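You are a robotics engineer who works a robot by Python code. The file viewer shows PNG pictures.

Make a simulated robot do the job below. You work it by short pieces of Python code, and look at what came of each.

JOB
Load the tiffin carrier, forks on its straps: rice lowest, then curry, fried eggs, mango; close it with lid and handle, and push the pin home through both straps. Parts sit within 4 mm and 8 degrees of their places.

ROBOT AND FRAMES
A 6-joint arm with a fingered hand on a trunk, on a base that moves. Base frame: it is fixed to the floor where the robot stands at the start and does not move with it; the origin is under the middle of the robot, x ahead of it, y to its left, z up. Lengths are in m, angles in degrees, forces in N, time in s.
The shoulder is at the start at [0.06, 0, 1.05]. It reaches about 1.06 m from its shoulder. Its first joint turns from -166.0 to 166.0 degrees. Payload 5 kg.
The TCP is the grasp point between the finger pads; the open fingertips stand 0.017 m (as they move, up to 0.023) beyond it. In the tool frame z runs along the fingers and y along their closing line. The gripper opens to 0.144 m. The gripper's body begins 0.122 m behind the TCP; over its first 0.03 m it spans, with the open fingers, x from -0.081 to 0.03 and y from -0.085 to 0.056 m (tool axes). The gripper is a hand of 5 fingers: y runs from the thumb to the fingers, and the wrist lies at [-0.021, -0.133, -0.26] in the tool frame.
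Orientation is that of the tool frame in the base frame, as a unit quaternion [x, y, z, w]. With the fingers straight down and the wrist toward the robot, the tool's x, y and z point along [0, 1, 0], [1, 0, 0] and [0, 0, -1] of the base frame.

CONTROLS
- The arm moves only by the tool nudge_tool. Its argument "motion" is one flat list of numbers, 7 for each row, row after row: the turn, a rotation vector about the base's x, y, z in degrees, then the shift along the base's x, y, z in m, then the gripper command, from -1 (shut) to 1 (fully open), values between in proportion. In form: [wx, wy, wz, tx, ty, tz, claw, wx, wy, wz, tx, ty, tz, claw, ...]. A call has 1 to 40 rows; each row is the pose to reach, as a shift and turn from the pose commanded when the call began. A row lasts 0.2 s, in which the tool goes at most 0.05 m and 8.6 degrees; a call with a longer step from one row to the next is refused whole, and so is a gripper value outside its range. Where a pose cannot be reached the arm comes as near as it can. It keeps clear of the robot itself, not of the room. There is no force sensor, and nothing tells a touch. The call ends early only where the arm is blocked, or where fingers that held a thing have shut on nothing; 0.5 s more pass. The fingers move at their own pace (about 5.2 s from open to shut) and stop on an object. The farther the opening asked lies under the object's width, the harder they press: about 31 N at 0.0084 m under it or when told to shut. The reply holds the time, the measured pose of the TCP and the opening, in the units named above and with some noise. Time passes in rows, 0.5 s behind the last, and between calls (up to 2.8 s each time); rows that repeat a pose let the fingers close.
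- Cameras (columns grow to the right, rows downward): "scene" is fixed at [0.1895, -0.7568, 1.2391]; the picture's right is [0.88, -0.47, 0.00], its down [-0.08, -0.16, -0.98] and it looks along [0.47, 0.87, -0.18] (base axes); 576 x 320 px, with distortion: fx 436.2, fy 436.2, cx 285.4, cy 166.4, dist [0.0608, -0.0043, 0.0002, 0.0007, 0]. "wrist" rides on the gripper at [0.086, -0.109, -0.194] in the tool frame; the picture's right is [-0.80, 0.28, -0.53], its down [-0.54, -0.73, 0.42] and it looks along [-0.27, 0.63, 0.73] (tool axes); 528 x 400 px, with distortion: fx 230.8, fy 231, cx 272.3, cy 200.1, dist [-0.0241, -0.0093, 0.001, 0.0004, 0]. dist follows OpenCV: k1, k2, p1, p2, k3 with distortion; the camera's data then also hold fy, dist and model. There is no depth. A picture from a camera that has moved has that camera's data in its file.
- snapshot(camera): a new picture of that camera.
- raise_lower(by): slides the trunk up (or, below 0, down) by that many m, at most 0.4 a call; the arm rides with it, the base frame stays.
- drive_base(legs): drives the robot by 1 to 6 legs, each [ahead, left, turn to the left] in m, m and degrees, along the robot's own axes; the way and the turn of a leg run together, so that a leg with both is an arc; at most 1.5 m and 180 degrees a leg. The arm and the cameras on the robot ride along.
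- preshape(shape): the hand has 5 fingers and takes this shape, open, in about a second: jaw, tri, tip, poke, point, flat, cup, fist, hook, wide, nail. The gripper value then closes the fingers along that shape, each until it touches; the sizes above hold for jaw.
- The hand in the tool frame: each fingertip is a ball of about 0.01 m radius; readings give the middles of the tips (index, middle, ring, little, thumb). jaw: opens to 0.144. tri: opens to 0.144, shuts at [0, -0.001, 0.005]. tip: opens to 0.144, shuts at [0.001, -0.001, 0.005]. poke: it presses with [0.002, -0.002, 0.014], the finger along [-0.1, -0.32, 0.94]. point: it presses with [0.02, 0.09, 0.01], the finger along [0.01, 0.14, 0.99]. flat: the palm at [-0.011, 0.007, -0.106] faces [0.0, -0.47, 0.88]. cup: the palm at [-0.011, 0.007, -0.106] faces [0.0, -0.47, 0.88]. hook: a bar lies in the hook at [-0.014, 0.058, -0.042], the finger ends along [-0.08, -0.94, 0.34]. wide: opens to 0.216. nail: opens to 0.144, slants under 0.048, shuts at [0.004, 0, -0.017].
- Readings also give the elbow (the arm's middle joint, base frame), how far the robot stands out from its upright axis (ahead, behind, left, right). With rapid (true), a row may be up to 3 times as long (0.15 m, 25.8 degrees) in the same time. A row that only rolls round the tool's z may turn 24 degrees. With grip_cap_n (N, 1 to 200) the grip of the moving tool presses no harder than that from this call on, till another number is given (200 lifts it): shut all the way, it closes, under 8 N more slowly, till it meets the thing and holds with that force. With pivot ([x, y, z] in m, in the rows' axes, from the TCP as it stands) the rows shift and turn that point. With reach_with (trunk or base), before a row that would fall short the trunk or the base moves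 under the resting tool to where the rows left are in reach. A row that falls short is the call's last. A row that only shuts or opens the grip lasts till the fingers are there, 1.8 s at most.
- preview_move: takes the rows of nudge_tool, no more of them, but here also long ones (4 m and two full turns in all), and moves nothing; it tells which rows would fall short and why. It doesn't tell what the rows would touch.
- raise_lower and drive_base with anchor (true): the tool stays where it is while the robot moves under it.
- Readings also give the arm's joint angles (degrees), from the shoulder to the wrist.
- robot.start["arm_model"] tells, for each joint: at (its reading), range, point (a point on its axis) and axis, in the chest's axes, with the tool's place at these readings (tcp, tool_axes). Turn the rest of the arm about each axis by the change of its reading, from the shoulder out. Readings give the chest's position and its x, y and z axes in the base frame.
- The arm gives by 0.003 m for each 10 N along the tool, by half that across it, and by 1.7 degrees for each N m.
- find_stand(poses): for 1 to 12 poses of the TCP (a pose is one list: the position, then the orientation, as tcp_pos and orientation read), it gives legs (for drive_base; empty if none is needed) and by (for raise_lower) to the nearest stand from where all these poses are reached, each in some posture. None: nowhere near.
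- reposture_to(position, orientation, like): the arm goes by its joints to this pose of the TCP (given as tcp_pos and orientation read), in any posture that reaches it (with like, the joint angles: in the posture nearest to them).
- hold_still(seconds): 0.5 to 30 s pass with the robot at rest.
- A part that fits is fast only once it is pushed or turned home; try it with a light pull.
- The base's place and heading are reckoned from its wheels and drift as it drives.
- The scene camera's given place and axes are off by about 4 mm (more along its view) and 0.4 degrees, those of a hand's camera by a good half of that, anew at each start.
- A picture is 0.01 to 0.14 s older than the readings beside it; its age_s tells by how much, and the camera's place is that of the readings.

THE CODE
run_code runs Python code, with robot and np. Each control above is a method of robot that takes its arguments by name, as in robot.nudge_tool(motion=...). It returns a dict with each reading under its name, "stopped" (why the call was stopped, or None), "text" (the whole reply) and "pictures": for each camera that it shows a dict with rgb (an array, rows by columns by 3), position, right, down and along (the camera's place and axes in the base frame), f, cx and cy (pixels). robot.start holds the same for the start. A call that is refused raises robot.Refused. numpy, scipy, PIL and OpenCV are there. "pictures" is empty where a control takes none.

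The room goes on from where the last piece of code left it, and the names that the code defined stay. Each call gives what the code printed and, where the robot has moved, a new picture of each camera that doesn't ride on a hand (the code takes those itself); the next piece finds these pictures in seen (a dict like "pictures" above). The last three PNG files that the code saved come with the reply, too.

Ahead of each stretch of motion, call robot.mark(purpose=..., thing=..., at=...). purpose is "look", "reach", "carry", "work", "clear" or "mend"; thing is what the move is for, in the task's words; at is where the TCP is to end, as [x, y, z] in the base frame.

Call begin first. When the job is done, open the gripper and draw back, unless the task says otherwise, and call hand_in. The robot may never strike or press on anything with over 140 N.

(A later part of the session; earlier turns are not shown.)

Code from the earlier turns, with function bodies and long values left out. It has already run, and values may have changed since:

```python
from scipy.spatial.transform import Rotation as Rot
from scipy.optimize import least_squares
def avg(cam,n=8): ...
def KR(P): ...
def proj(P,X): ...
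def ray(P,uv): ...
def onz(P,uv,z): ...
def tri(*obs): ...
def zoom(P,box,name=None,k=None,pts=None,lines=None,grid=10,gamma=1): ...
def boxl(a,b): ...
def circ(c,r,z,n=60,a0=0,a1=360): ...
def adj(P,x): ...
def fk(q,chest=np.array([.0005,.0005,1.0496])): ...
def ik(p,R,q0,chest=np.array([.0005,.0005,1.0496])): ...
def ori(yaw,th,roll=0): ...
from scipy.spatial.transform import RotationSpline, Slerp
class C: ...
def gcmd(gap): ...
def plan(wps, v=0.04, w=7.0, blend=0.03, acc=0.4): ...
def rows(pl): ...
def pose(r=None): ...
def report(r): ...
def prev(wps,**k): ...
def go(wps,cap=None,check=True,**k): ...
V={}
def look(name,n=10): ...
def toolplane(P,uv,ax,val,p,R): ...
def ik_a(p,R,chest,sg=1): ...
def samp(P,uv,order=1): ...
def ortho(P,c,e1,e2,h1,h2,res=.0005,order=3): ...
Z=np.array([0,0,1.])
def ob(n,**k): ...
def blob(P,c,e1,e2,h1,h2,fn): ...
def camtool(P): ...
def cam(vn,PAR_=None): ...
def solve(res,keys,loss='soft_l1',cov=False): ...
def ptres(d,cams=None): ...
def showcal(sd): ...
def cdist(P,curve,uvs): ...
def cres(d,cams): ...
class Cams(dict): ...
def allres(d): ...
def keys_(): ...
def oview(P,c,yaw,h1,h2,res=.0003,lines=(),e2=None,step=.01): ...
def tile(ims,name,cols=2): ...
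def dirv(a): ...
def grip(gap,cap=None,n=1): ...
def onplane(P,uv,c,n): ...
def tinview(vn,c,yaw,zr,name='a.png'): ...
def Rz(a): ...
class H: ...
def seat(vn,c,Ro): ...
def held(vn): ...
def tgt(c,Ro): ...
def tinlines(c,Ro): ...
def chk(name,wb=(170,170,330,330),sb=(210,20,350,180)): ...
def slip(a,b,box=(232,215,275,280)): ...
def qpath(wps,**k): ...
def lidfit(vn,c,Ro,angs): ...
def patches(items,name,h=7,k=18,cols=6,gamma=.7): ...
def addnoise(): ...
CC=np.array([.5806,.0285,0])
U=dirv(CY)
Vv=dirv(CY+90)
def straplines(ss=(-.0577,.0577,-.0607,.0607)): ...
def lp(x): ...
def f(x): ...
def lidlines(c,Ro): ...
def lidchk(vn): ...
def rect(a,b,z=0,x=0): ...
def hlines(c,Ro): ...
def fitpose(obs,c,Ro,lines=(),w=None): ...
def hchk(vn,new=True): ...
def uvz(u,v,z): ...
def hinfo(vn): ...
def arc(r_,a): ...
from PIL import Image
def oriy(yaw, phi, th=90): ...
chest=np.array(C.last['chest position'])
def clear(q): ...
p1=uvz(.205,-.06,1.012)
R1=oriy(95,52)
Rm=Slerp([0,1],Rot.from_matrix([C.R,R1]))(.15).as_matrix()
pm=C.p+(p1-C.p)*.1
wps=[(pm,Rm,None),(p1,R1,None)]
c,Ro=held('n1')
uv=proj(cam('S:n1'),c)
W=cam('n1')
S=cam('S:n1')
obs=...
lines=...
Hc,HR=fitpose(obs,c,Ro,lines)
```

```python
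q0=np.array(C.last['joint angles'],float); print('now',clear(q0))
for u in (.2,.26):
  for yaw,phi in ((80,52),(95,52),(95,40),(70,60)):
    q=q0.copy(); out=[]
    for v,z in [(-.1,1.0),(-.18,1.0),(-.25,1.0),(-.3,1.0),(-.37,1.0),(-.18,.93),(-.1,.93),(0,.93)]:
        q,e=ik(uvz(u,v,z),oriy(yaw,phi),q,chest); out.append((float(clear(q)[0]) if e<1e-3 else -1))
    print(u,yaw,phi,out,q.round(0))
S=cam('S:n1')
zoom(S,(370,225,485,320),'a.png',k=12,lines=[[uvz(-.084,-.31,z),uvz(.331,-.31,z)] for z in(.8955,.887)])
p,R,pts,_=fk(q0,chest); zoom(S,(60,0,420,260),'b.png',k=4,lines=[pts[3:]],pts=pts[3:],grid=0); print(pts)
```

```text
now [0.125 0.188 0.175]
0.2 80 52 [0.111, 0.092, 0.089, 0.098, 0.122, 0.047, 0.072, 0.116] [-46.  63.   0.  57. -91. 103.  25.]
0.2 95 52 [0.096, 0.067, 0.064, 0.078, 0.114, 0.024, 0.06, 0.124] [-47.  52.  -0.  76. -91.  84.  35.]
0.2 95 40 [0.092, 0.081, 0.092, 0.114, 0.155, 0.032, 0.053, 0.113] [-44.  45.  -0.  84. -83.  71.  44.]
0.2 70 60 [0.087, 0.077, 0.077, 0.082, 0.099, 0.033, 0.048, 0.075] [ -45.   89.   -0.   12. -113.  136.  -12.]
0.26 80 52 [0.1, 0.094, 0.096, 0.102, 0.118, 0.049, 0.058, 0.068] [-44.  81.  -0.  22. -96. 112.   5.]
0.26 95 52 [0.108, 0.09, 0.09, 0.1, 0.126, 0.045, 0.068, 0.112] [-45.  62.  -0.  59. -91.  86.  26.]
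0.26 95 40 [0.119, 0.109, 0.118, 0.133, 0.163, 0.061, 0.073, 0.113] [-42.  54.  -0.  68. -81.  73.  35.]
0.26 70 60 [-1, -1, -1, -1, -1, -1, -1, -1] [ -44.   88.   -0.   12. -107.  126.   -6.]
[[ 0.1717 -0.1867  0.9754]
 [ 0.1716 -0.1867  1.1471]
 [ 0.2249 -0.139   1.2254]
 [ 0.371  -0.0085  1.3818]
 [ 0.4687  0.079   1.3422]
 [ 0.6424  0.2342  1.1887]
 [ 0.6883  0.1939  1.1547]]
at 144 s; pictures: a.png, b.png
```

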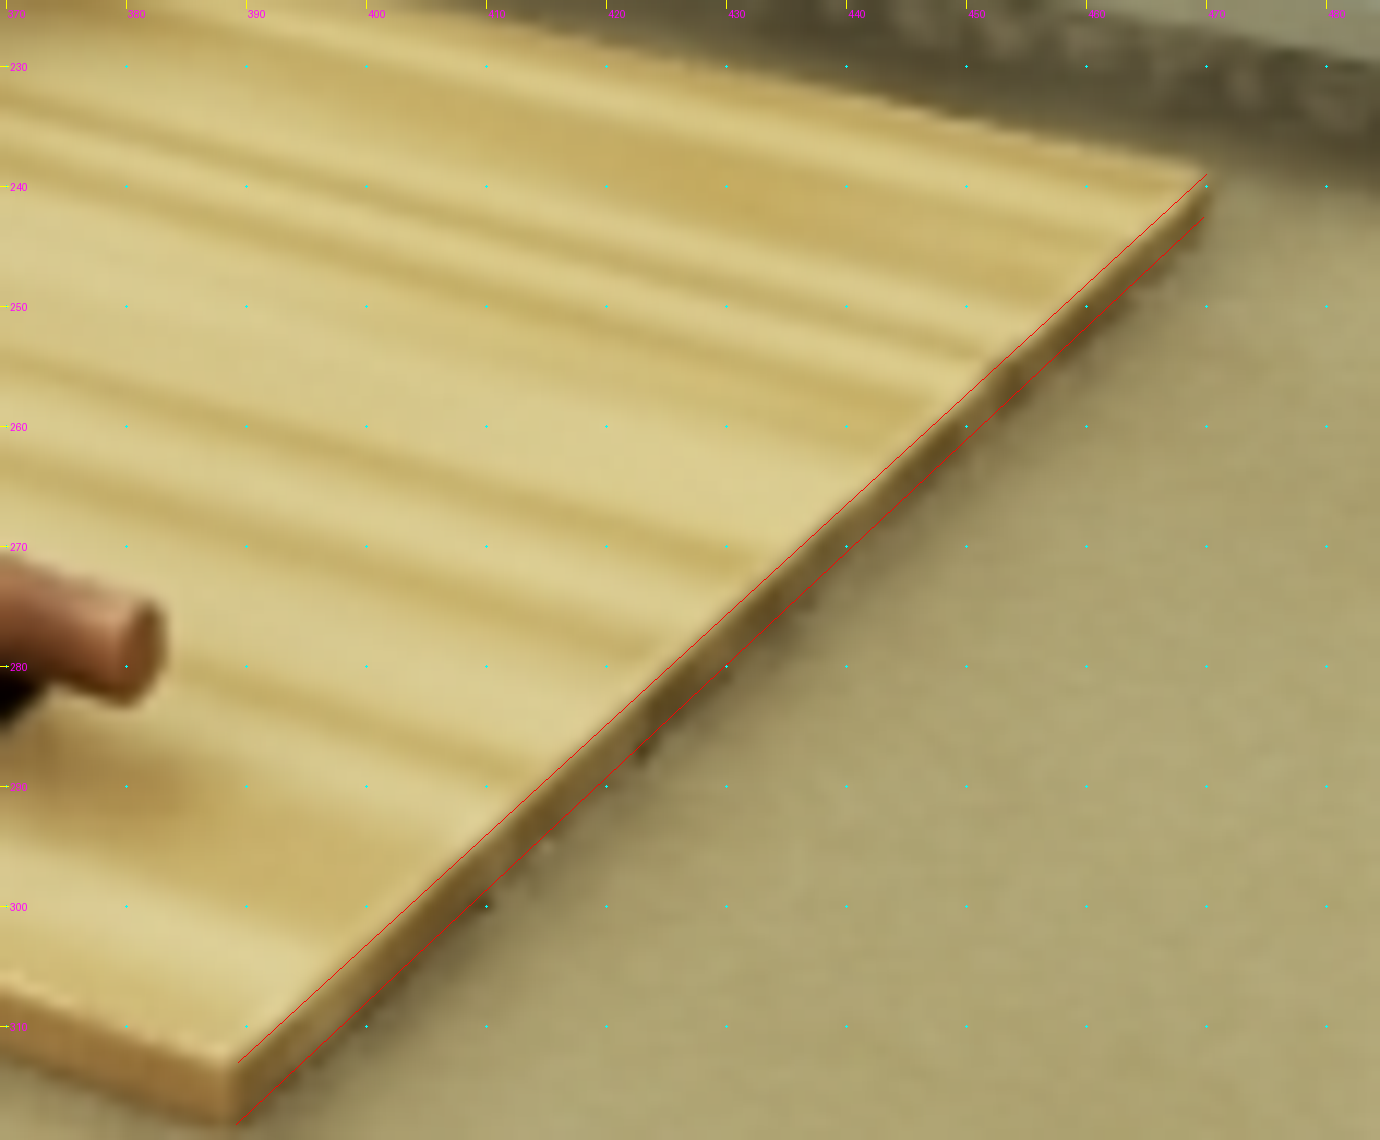

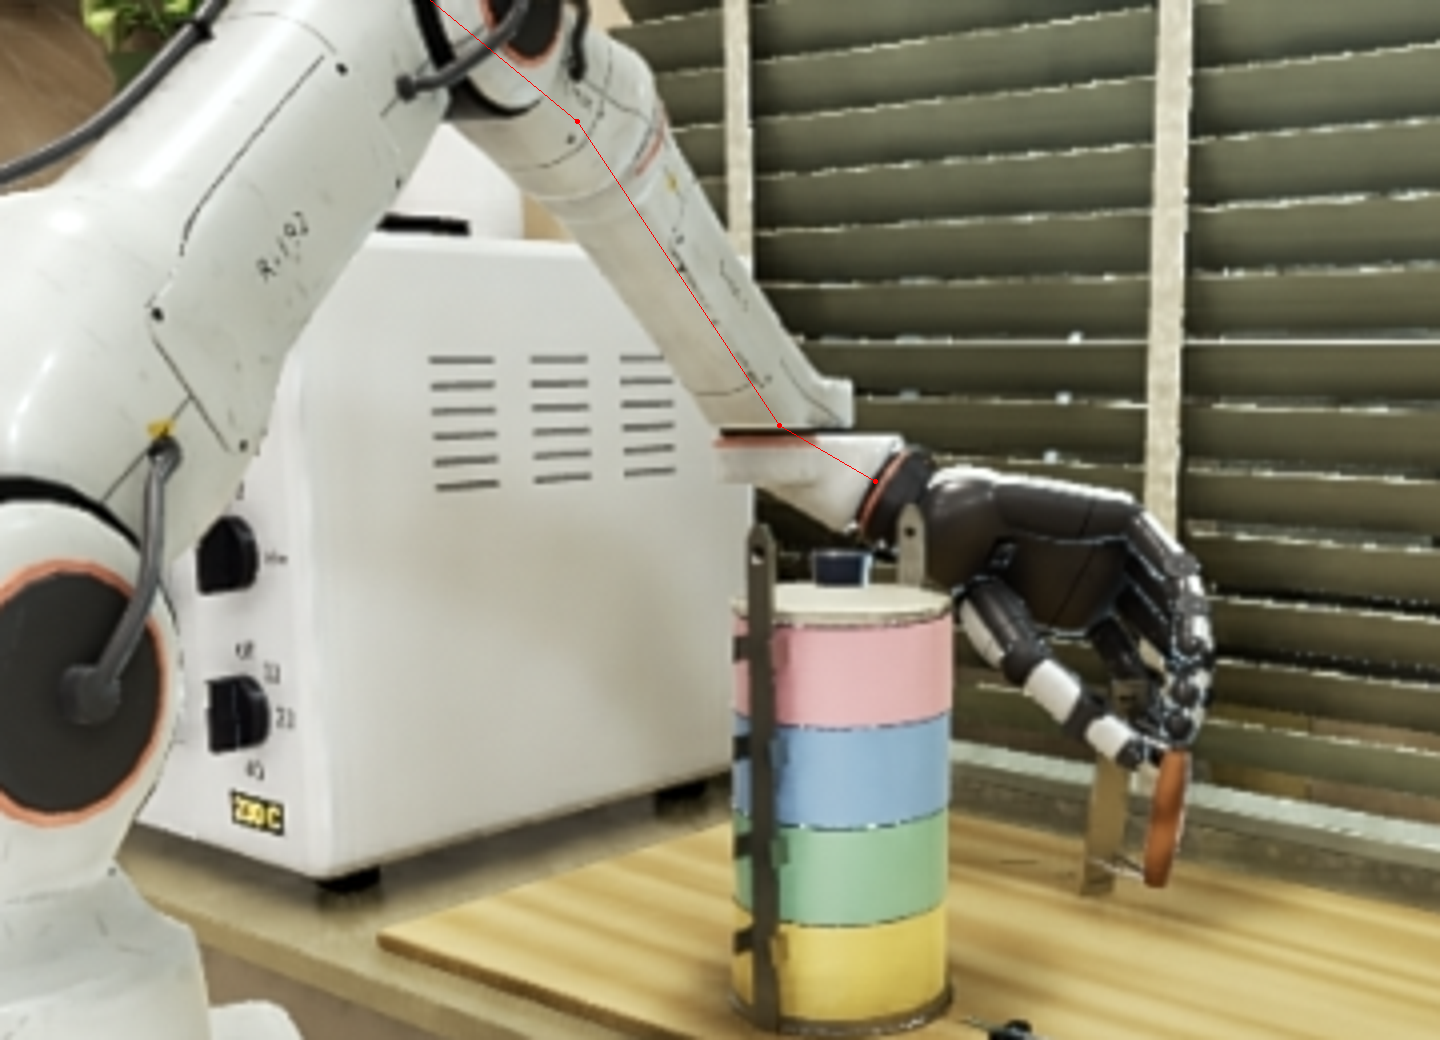

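```python
seat('n1',Hc,HR)
p2=uvz(.26,-.368,1.002)
robot.mark(purpose='mend',thing='handle',at=[float(x) for x in p2])
wps=[(uvz(.26,-.14,1.016),None,None),(uvz(.26,-.366,1.016),None,None),(p2,None,None)]
go(wps,v=.025,w=5,blend=.008,acc=.3)
look('n2'); addnoise(); c,Ro=held('n2')
edge=[[uvz(u,-.31,z) for u in np.linspace(-.084,.331,30)] for z in(.8955,.887)]
def show(vn,c,Ro,box=(130,165,300,285)):
    uv=proj(cam('S:'+vn),c)
    zoom(cam(vn),box,'a.png',gamma=.7,k=8,lines=hlines(c,Ro)+edge)
    zoom(cam('S:'+vn),(uv[0]-50,uv[1]-45,uv[0]+50,uv[1]+50),'b.png',gamma=.8,k=10,lines=hlines(c,Ro)+edge)
    print(C.last['fingertips'])
show('n2',c,Ro)
```

```text
seat [ 0.0475 -0.0009  0.0016]
t 148.0 tcp [ 0.9654 -0.208   1.0031] err mm [ 0.9 -0.7  1.1] deg [ 0.02  0.17 -0.03] gap 0.005 q [-14.0, 48.0, 0.0, 72.4, -91.2, 55.3, 26.3] chest [0.1133, -0.187, 1.1463] stopped None
[[0.0089, 0.0133, 0.0056], [-0.0154, 0.0118, 0.006], [-0.0386, 0.0066, 0.0011], [-0.061, 0.0097, -0.0172], [0.0012, -0.0177, 0.0044]]
at 148 s; pictures: scene, a.png, b.png
```

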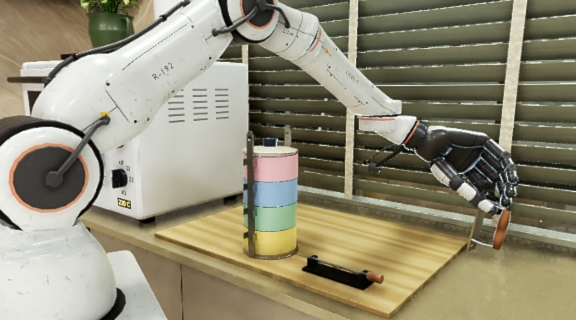

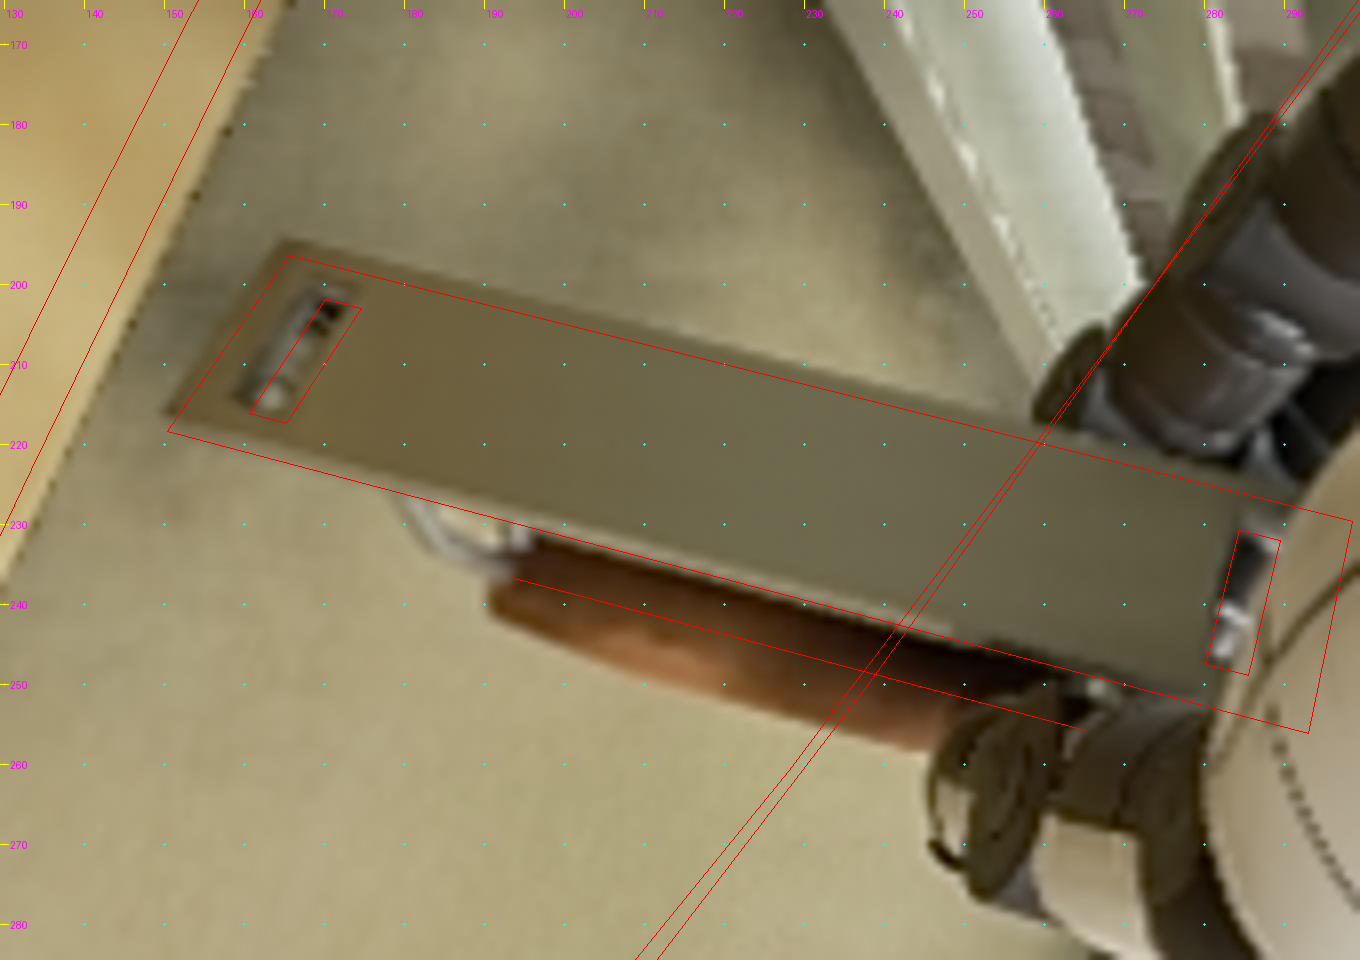

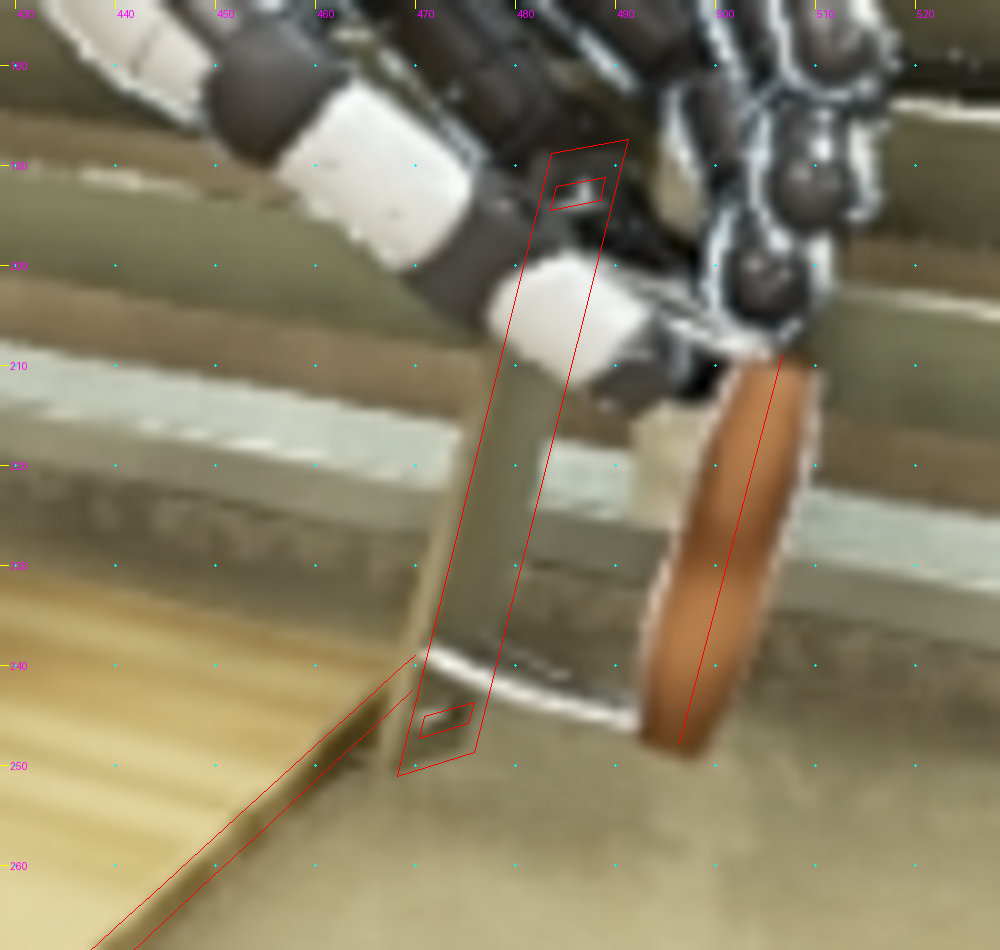

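```python
W=cam('n2');S=cam('S:n2')
wp=[(164.5,165.5),(157,180.5),(147.5,200),(137.5,220),(130.5,234.5)]
sp=[(466,242.6),(460,248.2),(450,257.3),(440,266.3)]
def f(x):
    L=np.array([uvz(u,x[0],x[1]) for u in np.linspace(.17,.34,40)]); L2=np.array([uvz(u,x[0],x[1]) for u in np.linspace(.0,.34,40)])
    return np.r_[cdist(W,L,wp),cdist(S,L2,sp)]
o=least_squares(f,[-.31,.8955],x_scale=.003); print(o.x,o.fun.round(1))
print('cam',(W['position']-CC)@U,(W['position']-CC)@Vv,W['position'][2])
for y in(-.014,.014):
    X=c+Ro@[-.0695,y,-.004]; print((X-CC)@U,(X-CC)@Vv,X[2])
Image.fromarray(V['n2']['W']['rgb']).resize((1056,800),Image.LANCZOS).save('w.png')
zoom(S,(430,225,510,275),'b.png',gamma=.8,k=18)
```

```text
[-0.3112  0.8971] [-0.3 -0.2 -0.1  0.2  0.3  0.  -0.1 -0.   0.1]
cam 0.22179722845235558 -0.14094825456086235 1.0537406814695132
0.283737496592854 -0.33180866313071256 0.8941063815097103
0.2568607653142078 -0.32401816949238277 0.8950808170625215
at 148 s; pictures: w.png, b.png
```

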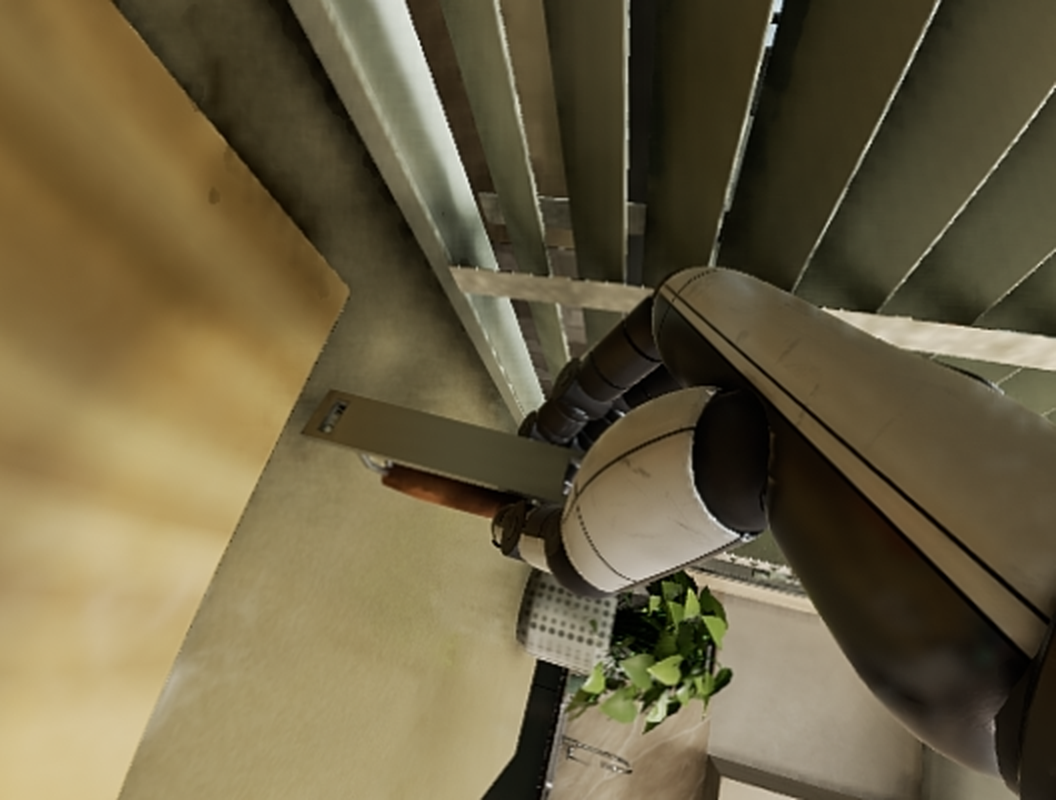

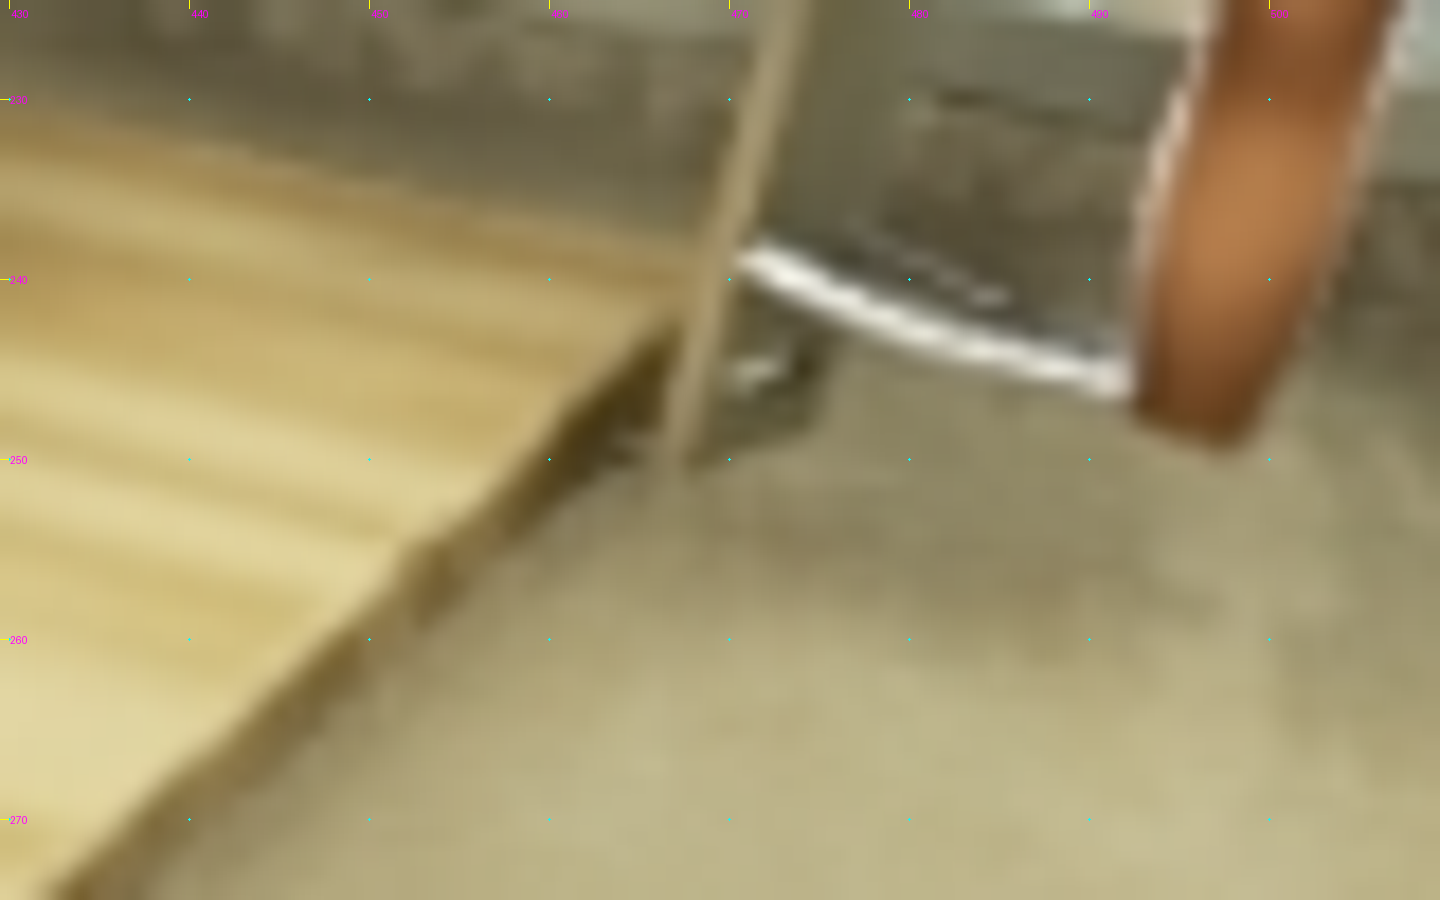

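```python
A0=C.p+dirv(96)*.0135-.0038*Z; Ls=.113
def arc2(a): return A0+dirv(96)*Ls*(np.sin(np.radians(a))+np.sin(np.radians(22)))+Z*Ls*(np.cos(np.radians(a))-np.cos(np.radians(22)))
robot.mark(purpose='mend',thing='handle',at=[float(x) for x in arc2(10)])
wps=[(A0-dirv(96)*.006,None,None)]+[(arc2(a),None,None) for a in(-22,-16,-10,-5,0,5,10)]
go(wps,v=.008,blend=.003,acc=.5)
look('n3'); addnoise(); c,Ro=held('n3')
def swing(c,Ro,deg,pv=(.04,0,.024)):
    P_=c+Ro@pv; R_=Ro@Rot.from_rotvec([0,np.radians(deg),0]).as_matrix(); return P_-R_@pv,R_
c,Ro=swing(c,Ro,32); show('n3',c,Ro,box=(150,180,320,300))
```

```text
t 150.7 tcp [ 0.9565 -0.133   1.0044] err mm [-0.2 -0.7 -0.3] deg [-0.05  0.09  0.  ] gap 0.005 q [-20.4, 50.2, 0.0, 68.2, -89.9, 62.3, 23.6] chest [0.1132, -0.1868, 1.1463] stopped None
[[0.0097, 0.0144, 0.0065], [-0.0157, 0.013, 0.0061], [-0.0386, 0.0066, 0.0011], [-0.061, 0.0097, -0.0172], [0.0014, -0.0189, 0.0044]]
at 151 s; pictures: scene, a.png, b.png
```

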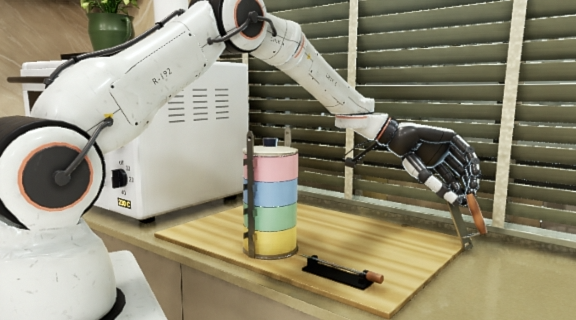

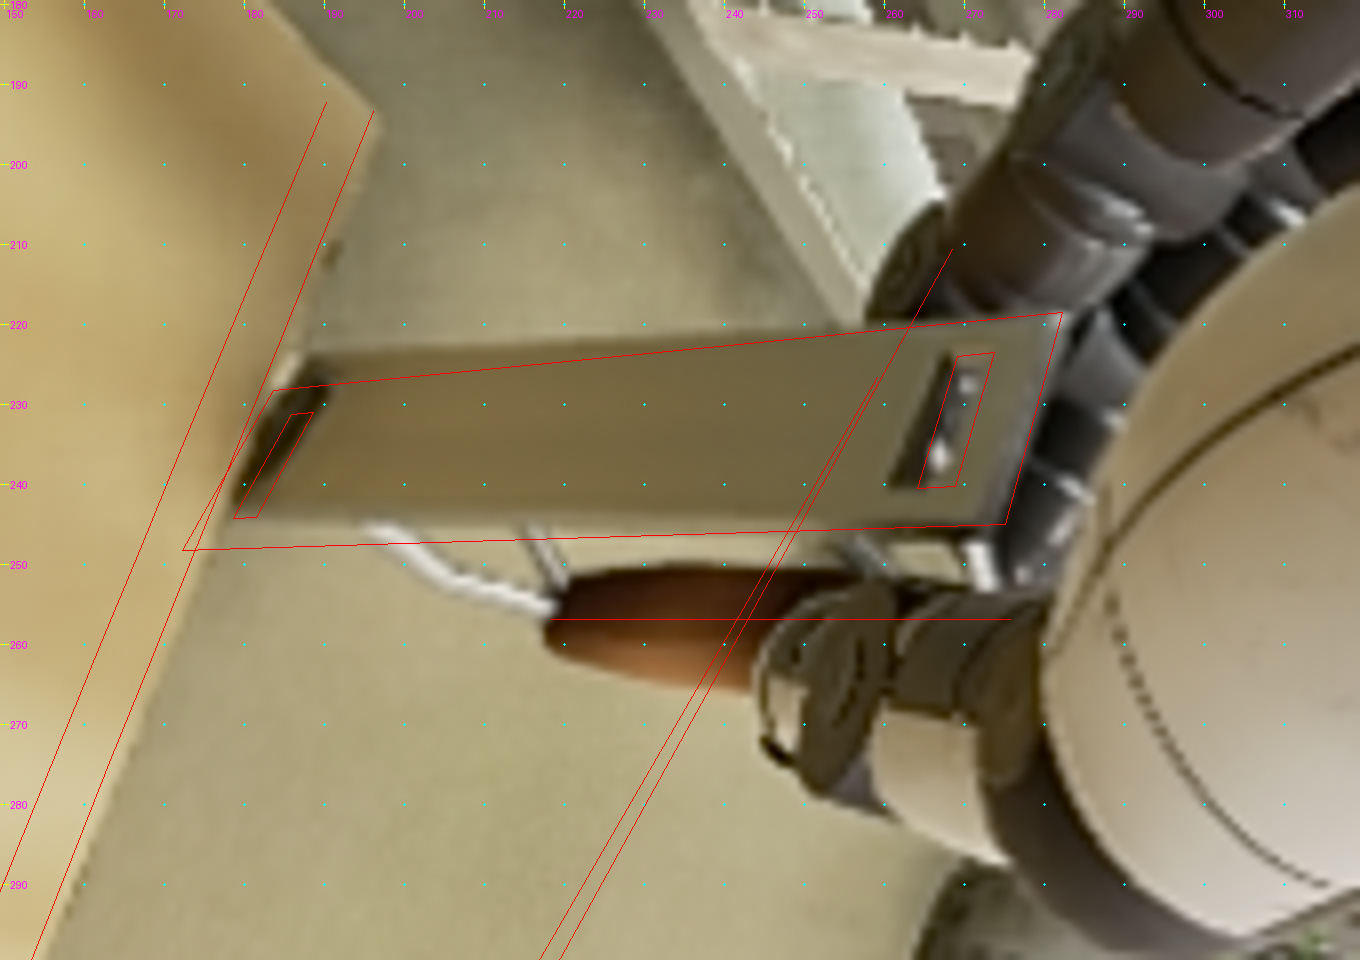

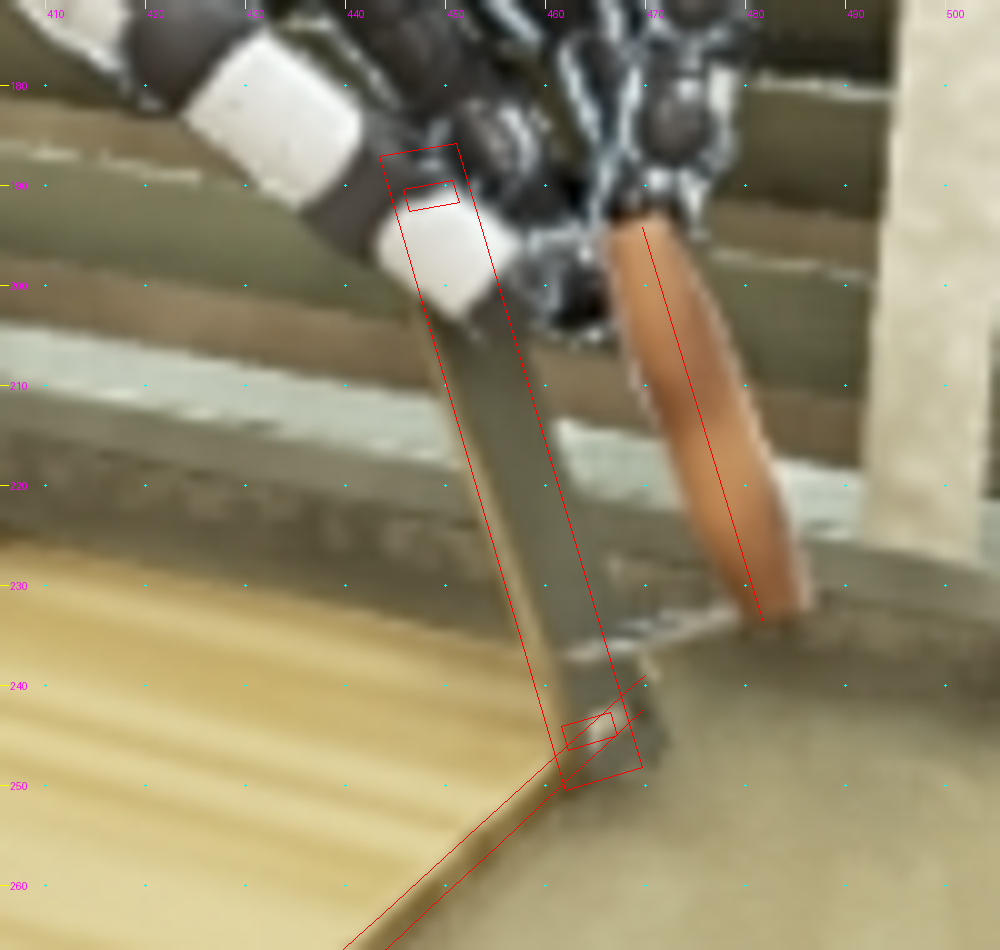

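```python
def pathclear(wps,**k):
    q=np.array(C.last['joint angles'],float); out=[]
    for p,R,g in plan(wps,**k):
        q,e=ik(p,R,q,np.array(C.last['chest position'])); out.append(np.r_[clear(q),e])
    out=np.array(out); print(len(out),'min clear',out[:,:3].min(0),'maxerr',out[:,3].max(),'qend',q.round(0))
pa=arc2(30); print(pa,(pa-CC)@U,(pa-CC)@Vv)
for u,v,yaw,phi in [(.24,0,98,60),(.24,-.03,98,60),(.25,-.03,100,60),(.25,0,103,62),(.23,-.03,95,58)]:
    wps=[(arc2(20),None,None),(pa,None,None),(uvz((u+.28)/2,v-.07,pa[2]),oriy(yaw,54),None),(uvz(u,v,.93),oriy(yaw,phi),None)]
    print(u,v,yaw,phi); pathclear(wps,v=.015,blend=.005)
```

```text
[ 0.9528 -0.0956  0.9913] 0.2932170464388943 -0.2606930609025961
0.24 0 98 60
24 min clear [0.086 0.115 0.089] maxerr 1.8422744442715254e-07 qend [-47.  61.  -0.  64. -98.  90.  25.]
0.24 -0.03 98 60
22 min clear [0.085 0.145 0.09 ] maxerr 1.89079807263726e-07 qend [-45.  59.   0.  68. -98.  87.  27.]
0.25 -0.03 100 60
22 min clear [0.084 0.148 0.089] maxerr 1.8869807687073396e-07 qend [-45.  59.  -0.  68. -99.  85.  28.]
0.25 0 103 62
24 min clear [0.084 0.118 0.089] maxerr 2.62630967200437e-07 qend [ -47.   60.   -0.   67. -100.   86.   27.]
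0.23 -0.03 95 58
22 min clear [0.086 0.147 0.09 ] maxerr 1.3894934488448839e-07 qend [-45.  58.   0.  68. -96.  88.  28.]
at 151 s; pictures: none, as the robot has not moved
```

```python
pe=uvz(.25,-.10,.987)
wps=[(uvz(.283,-.278,1.0),oriy(97,52),None),(uvz(.281,-.259,.9915),oriy(100,53),None),(uvz(.268,-.2,.99),oriy(101,54),None),(pe,oriy(103,58),None)]
pathclear(wps,v=.014,blend=.005)
robot.mark(purpose='mend',thing='handle',at=[float(x) for x in pe])
go(wps,v=.014,blend=.005,acc=.35)
look('n4'); addnoise(); c,Ro=swing(*held('n4'),48); show('n4',c,Ro,box=(150,190,320,310))
```

```text
16 min clear [0.07  0.228 0.098] maxerr 4.663169212941541e-07 qend [-38.  47.  -0.  80. -99.  74.  30.]
t 154.3 tcp [0.8495 0.0338 0.9864] err mm [-0.3 -1.3 -0.6] deg [ 0.11  0.13 -0.07] gap 0.005 q [-38.3, 47.2, 0.0, 79.5, -98.4, 73.9, 30.2] chest [0.1136, -0.1867, 1.1476] stopped None
[[0.0097, 0.0144, 0.0065], [-0.0157, 0.013, 0.0061], [-0.0386, 0.0066, 0.0011], [-0.061, 0.0097, -0.0172], [0.0014, -0.0189, 0.0044]]
at 154 s; pictures: scene, a.png, b.png
```

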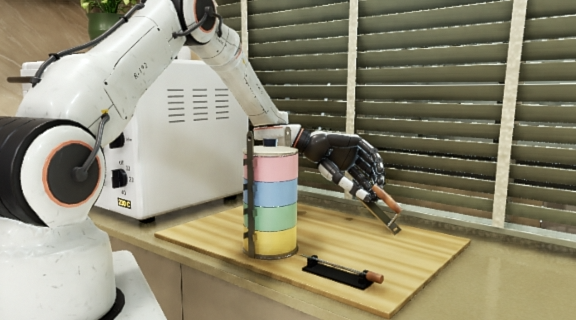

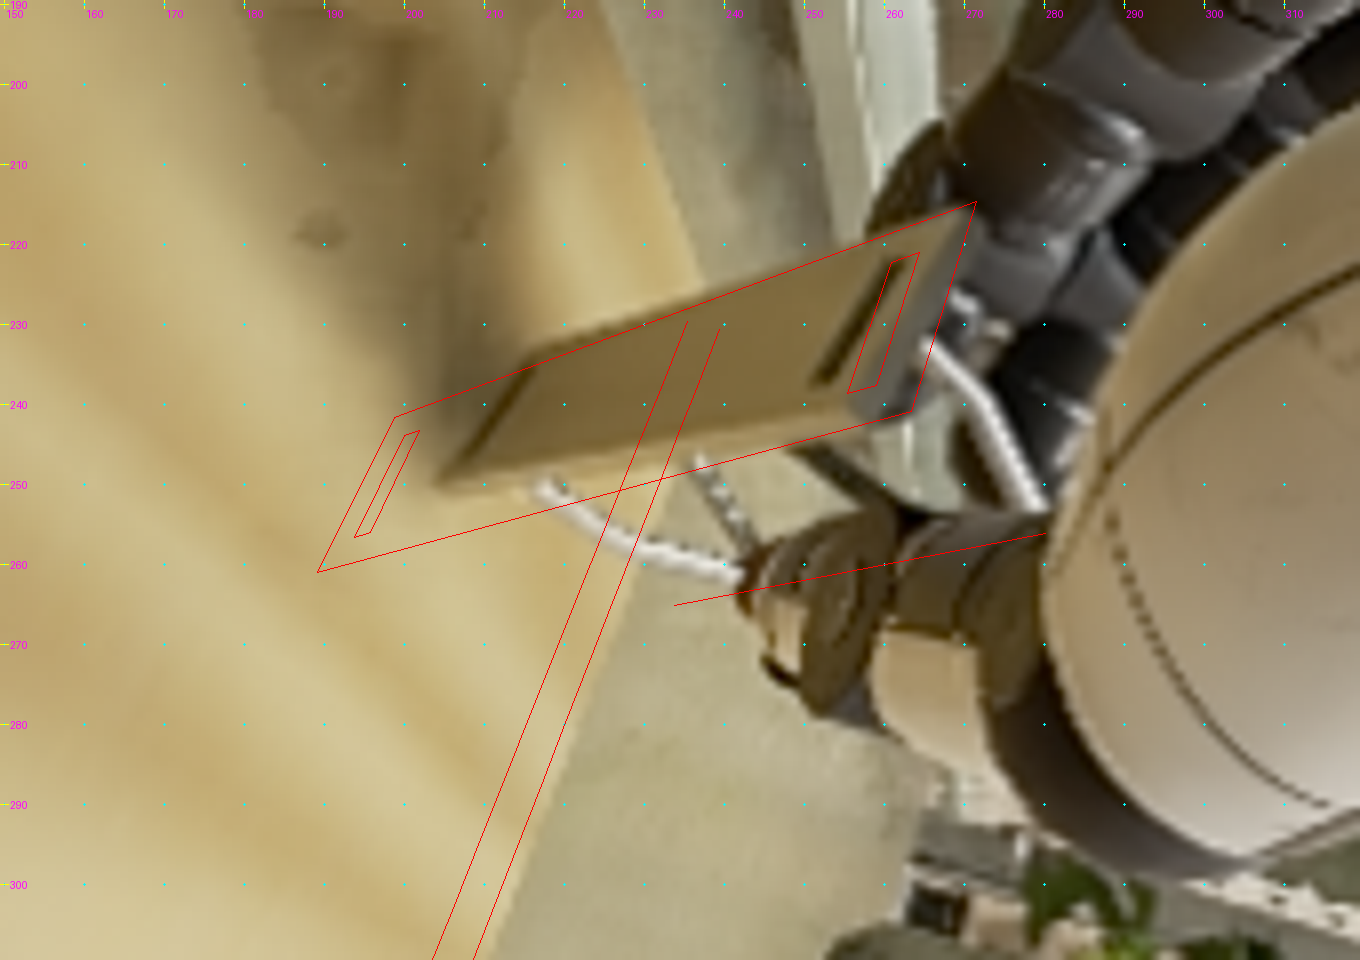

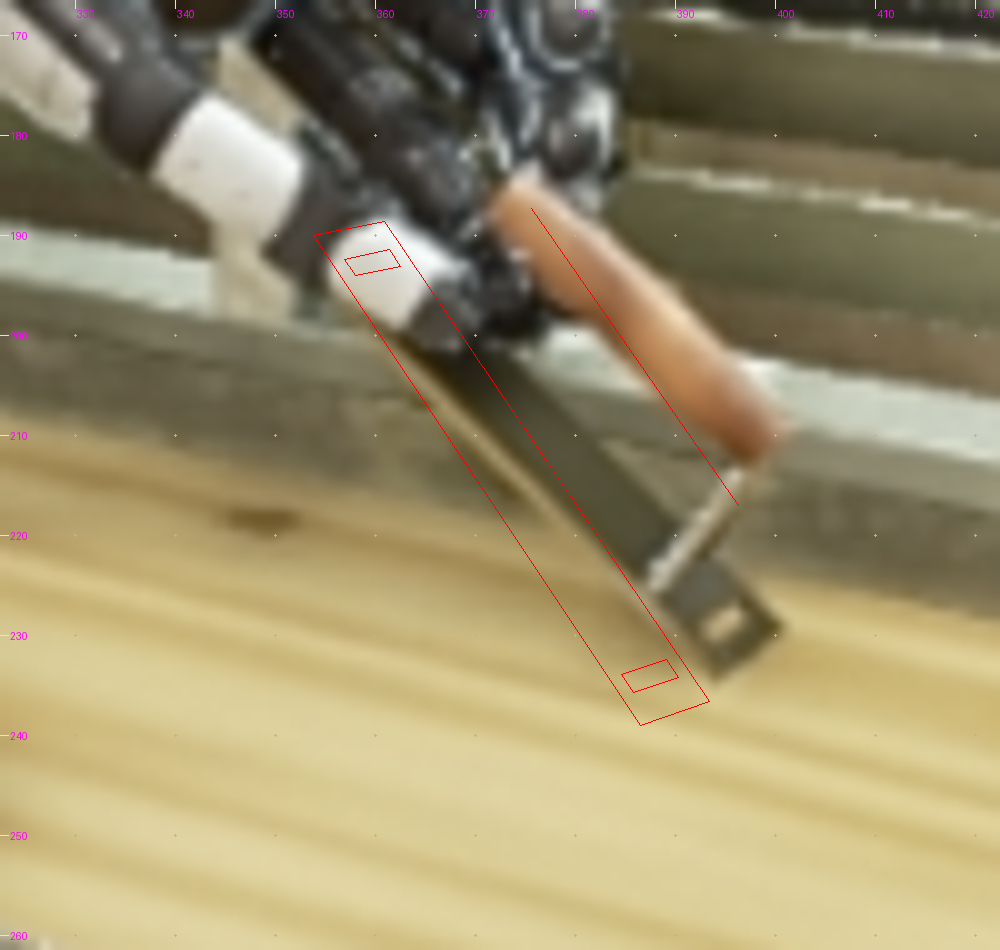

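```python
W=cam('n4');S=cam('S:n4')
obs=[(W,(.0695,-.014,0),(271.3,215)),(W,(.0695,.014,0),(262.5,241)),(W,(.0695,.014,-.004),(256.5,240)),(W,(.0567,-.009,-.004),(260.5,222)),(W,(.0567,.009,-.004),(250.8,237.6)),(W,(-.0695,.014,-.004),(203.5,249.8)),
(S,(-.0695,.014,0),(394,234.3)),(S,(-.0695,-.014,0),(401,229.3)),(S,(-.042,0,.0465),(398.6,211.3)),(S,(.042,0,.0465),(373.5,185.8))]
Hc,HR=fitpose(obs,c,Ro); hinfo('n4'); print(camtool(V['n4']['W'])[0])
for y in(-.014,.014): print(Hc+HR@[-.0695,y,-.004])
show('n4',Hc,HR,box=(150,190,320,310))
```

```text
res [ 1.7  0.6 -2.2  1.6  0.2  0.1 -0.5 -2.   0.8 -1.  -1.1  0.7  0.5 -0.6 -0.7  0.2  1.4 -0.7  0.3 -1.1]
c [0.8602 0.0217 0.9453] ypr [114.4 -37.6  -7.6] sd [0.3 0.4 0.2] [0.2 0.4 0.5]
axes [[-0.328   0.7215  0.6099]
 [-0.9357 -0.3368 -0.1048]
 [ 0.1298 -0.605   0.7855]]
griptop tool [-0.024   0.0013 -0.0017] base [0.8524 0.0239 1.0075]
gripbot tool [-0.0153  0.0149  0.0807] base [ 0.88   -0.0367  0.9563]
platetop tool [ 0.0194 -0.0028 -0.0336] base [0.8374 0.0718 0.9877]
platebot tool [0.0338 0.0198 0.1028] base [ 0.8829 -0.0284  0.903 ]
legs tool [ 0.0221  0.0015 -0.0076] base [0.846  0.0527 0.9716]
tips in handle [[ 0.0283 -0.0108  0.0138]
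 [ 0.0316 -0.0101  0.039 ]
 [ 0.0399 -0.0052  0.0613]
 [ 0.0597 -0.0118  0.0816]
 [ 0.0367  0.0215  0.0221]]
[0.8486 0.0346 0.9863]
[ 0.8955 -0.0213  0.9013]
[ 0.8693 -0.0307  0.8984]
[[0.0097, 0.0144, 0.0065], [-0.0157, 0.013, 0.0061], [-0.0386, 0.0066, 0.0011], [-0.061, 0.0097, -0.0172], [0.0014, -0.0189, 0.0044]]
at 154 s; pictures: a.png, b.png
```

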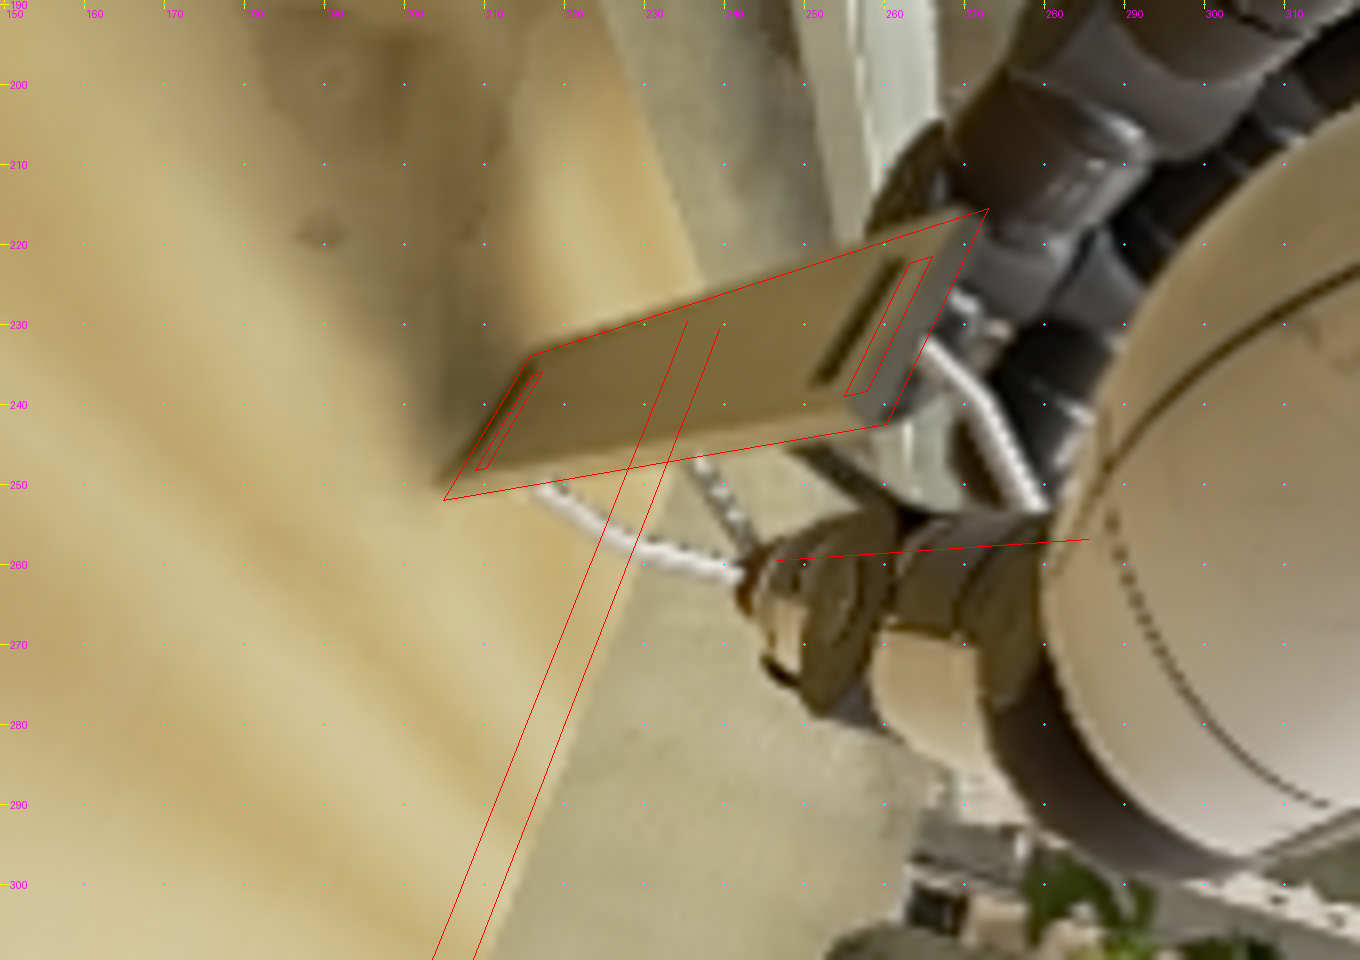

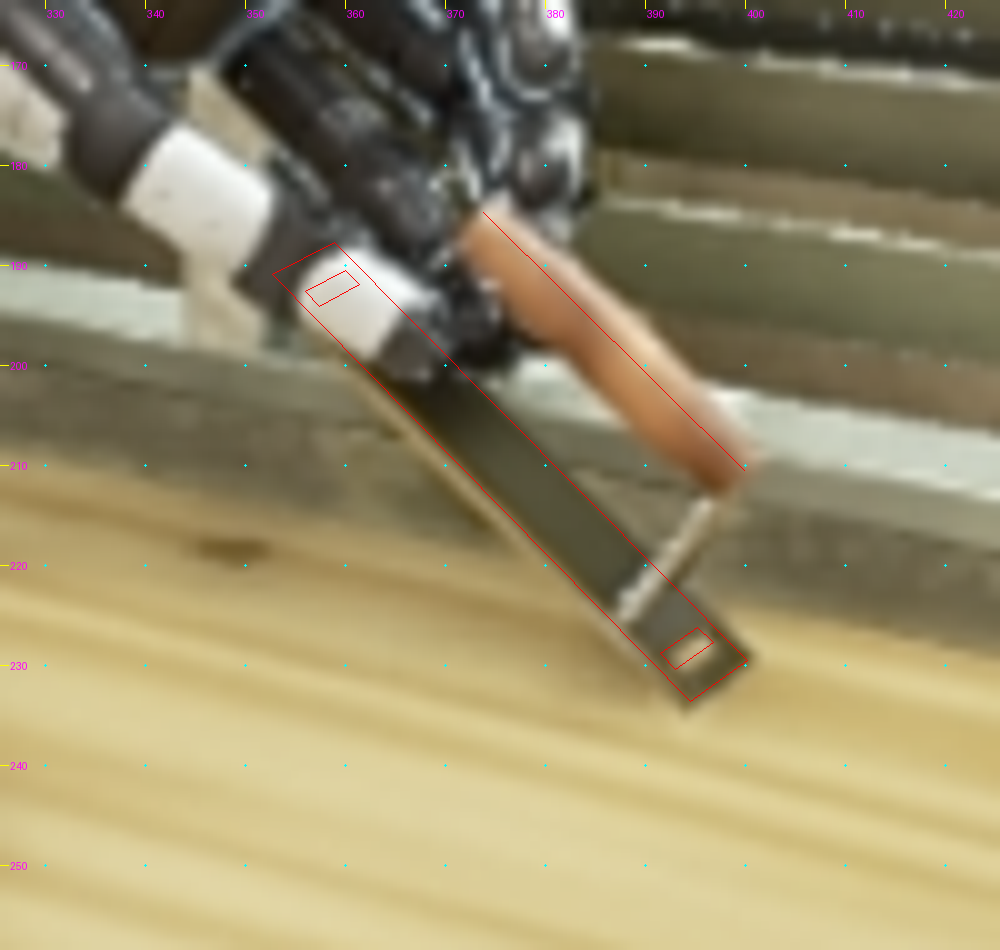

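```python
seat('n4',Hc,HR)
for u,v,yaw,phi in [(.25,0,110,62),(.255,0.01,112,62),(.255,-.01,108,62),(.255,0.0,110,66)]:
    wps=[(uvz(.252,-.06,.975),oriy(104,60),None),(uvz(u,v,.945),oriy(yaw,phi),None),(uvz(u,v+.006,.922),None,None)]
    print(u,v,yaw,phi,'cam z',.922+(oriy(yaw,phi)@[.086,-.109,-.194])[2]); pathclear(wps,v=.012,blend=.005)
```

```text
seat [0.0266 0.0085 0.0346]
0.25 0 110 62 cam z 0.9371439901945952
13 min clear [0.086 0.125 0.13 ] maxerr 3.883040156321161e-08 qend [ -48.   57.    0.   76. -103.   78.   33.]
0.255 0.01 112 62 cam z 0.9371439901945952
14 min clear [0.086 0.119 0.127] maxerr 3.981191782291091e-08 qend [ -48.   57.    0.   76. -104.   77.   34.]
0.255 -0.01 108 62 cam z 0.9371439901945952
12 min clear [0.086 0.131 0.127] maxerr 4.277602978857856e-08 qend [ -47.   58.   -0.   73. -102.   80.   32.]
0.255 0.0 110 66 cam z 0.9223419993994416
13 min clear [0.086 0.115 0.127] maxerr 4.443603574143331e-08 qend [ -48.   60.    0.   72. -106.   82.   30.]
at 154 s; pictures: none, as the robot has not moved
```

```python
pe=uvz(.253,-.005,.938)
wps=[(uvz(.252,-.06,.972),oriy(104,60),None),(pe,oriy(110,61),None)]
robot.mark(purpose='mend',thing='handle',at=[float(x) for x in pe])
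go(wps,v=.012,blend=.005,acc=.35)
look('n5'); addnoise(); c,Ro=swing(*held('n5'),27,pv=(.033,0,.02)); show('n5',c,Ro,box=(180,190,320,310))
```

```text
t 157.1 tcp [0.8151 0.1226 0.9365] err mm [-0.  -1.  -1.5] deg [-0.2   0.06 -0.11] gap 0.006 q [-46.7, 54.2, 0.0, 76.9, -102.6, 76.7, 33.0] chest [0.1135, -0.1864, 1.1476] stopped None
[[0.0093, 0.0104, 0.0056], [-0.0152, 0.0117, 0.0057], [-0.0398, 0.0062, -0.0001], [-0.0612, 0.0086, -0.0168], [0.0009, -0.016, 0.0043]]
at 157 s; pictures: scene, a.png, b.png
```

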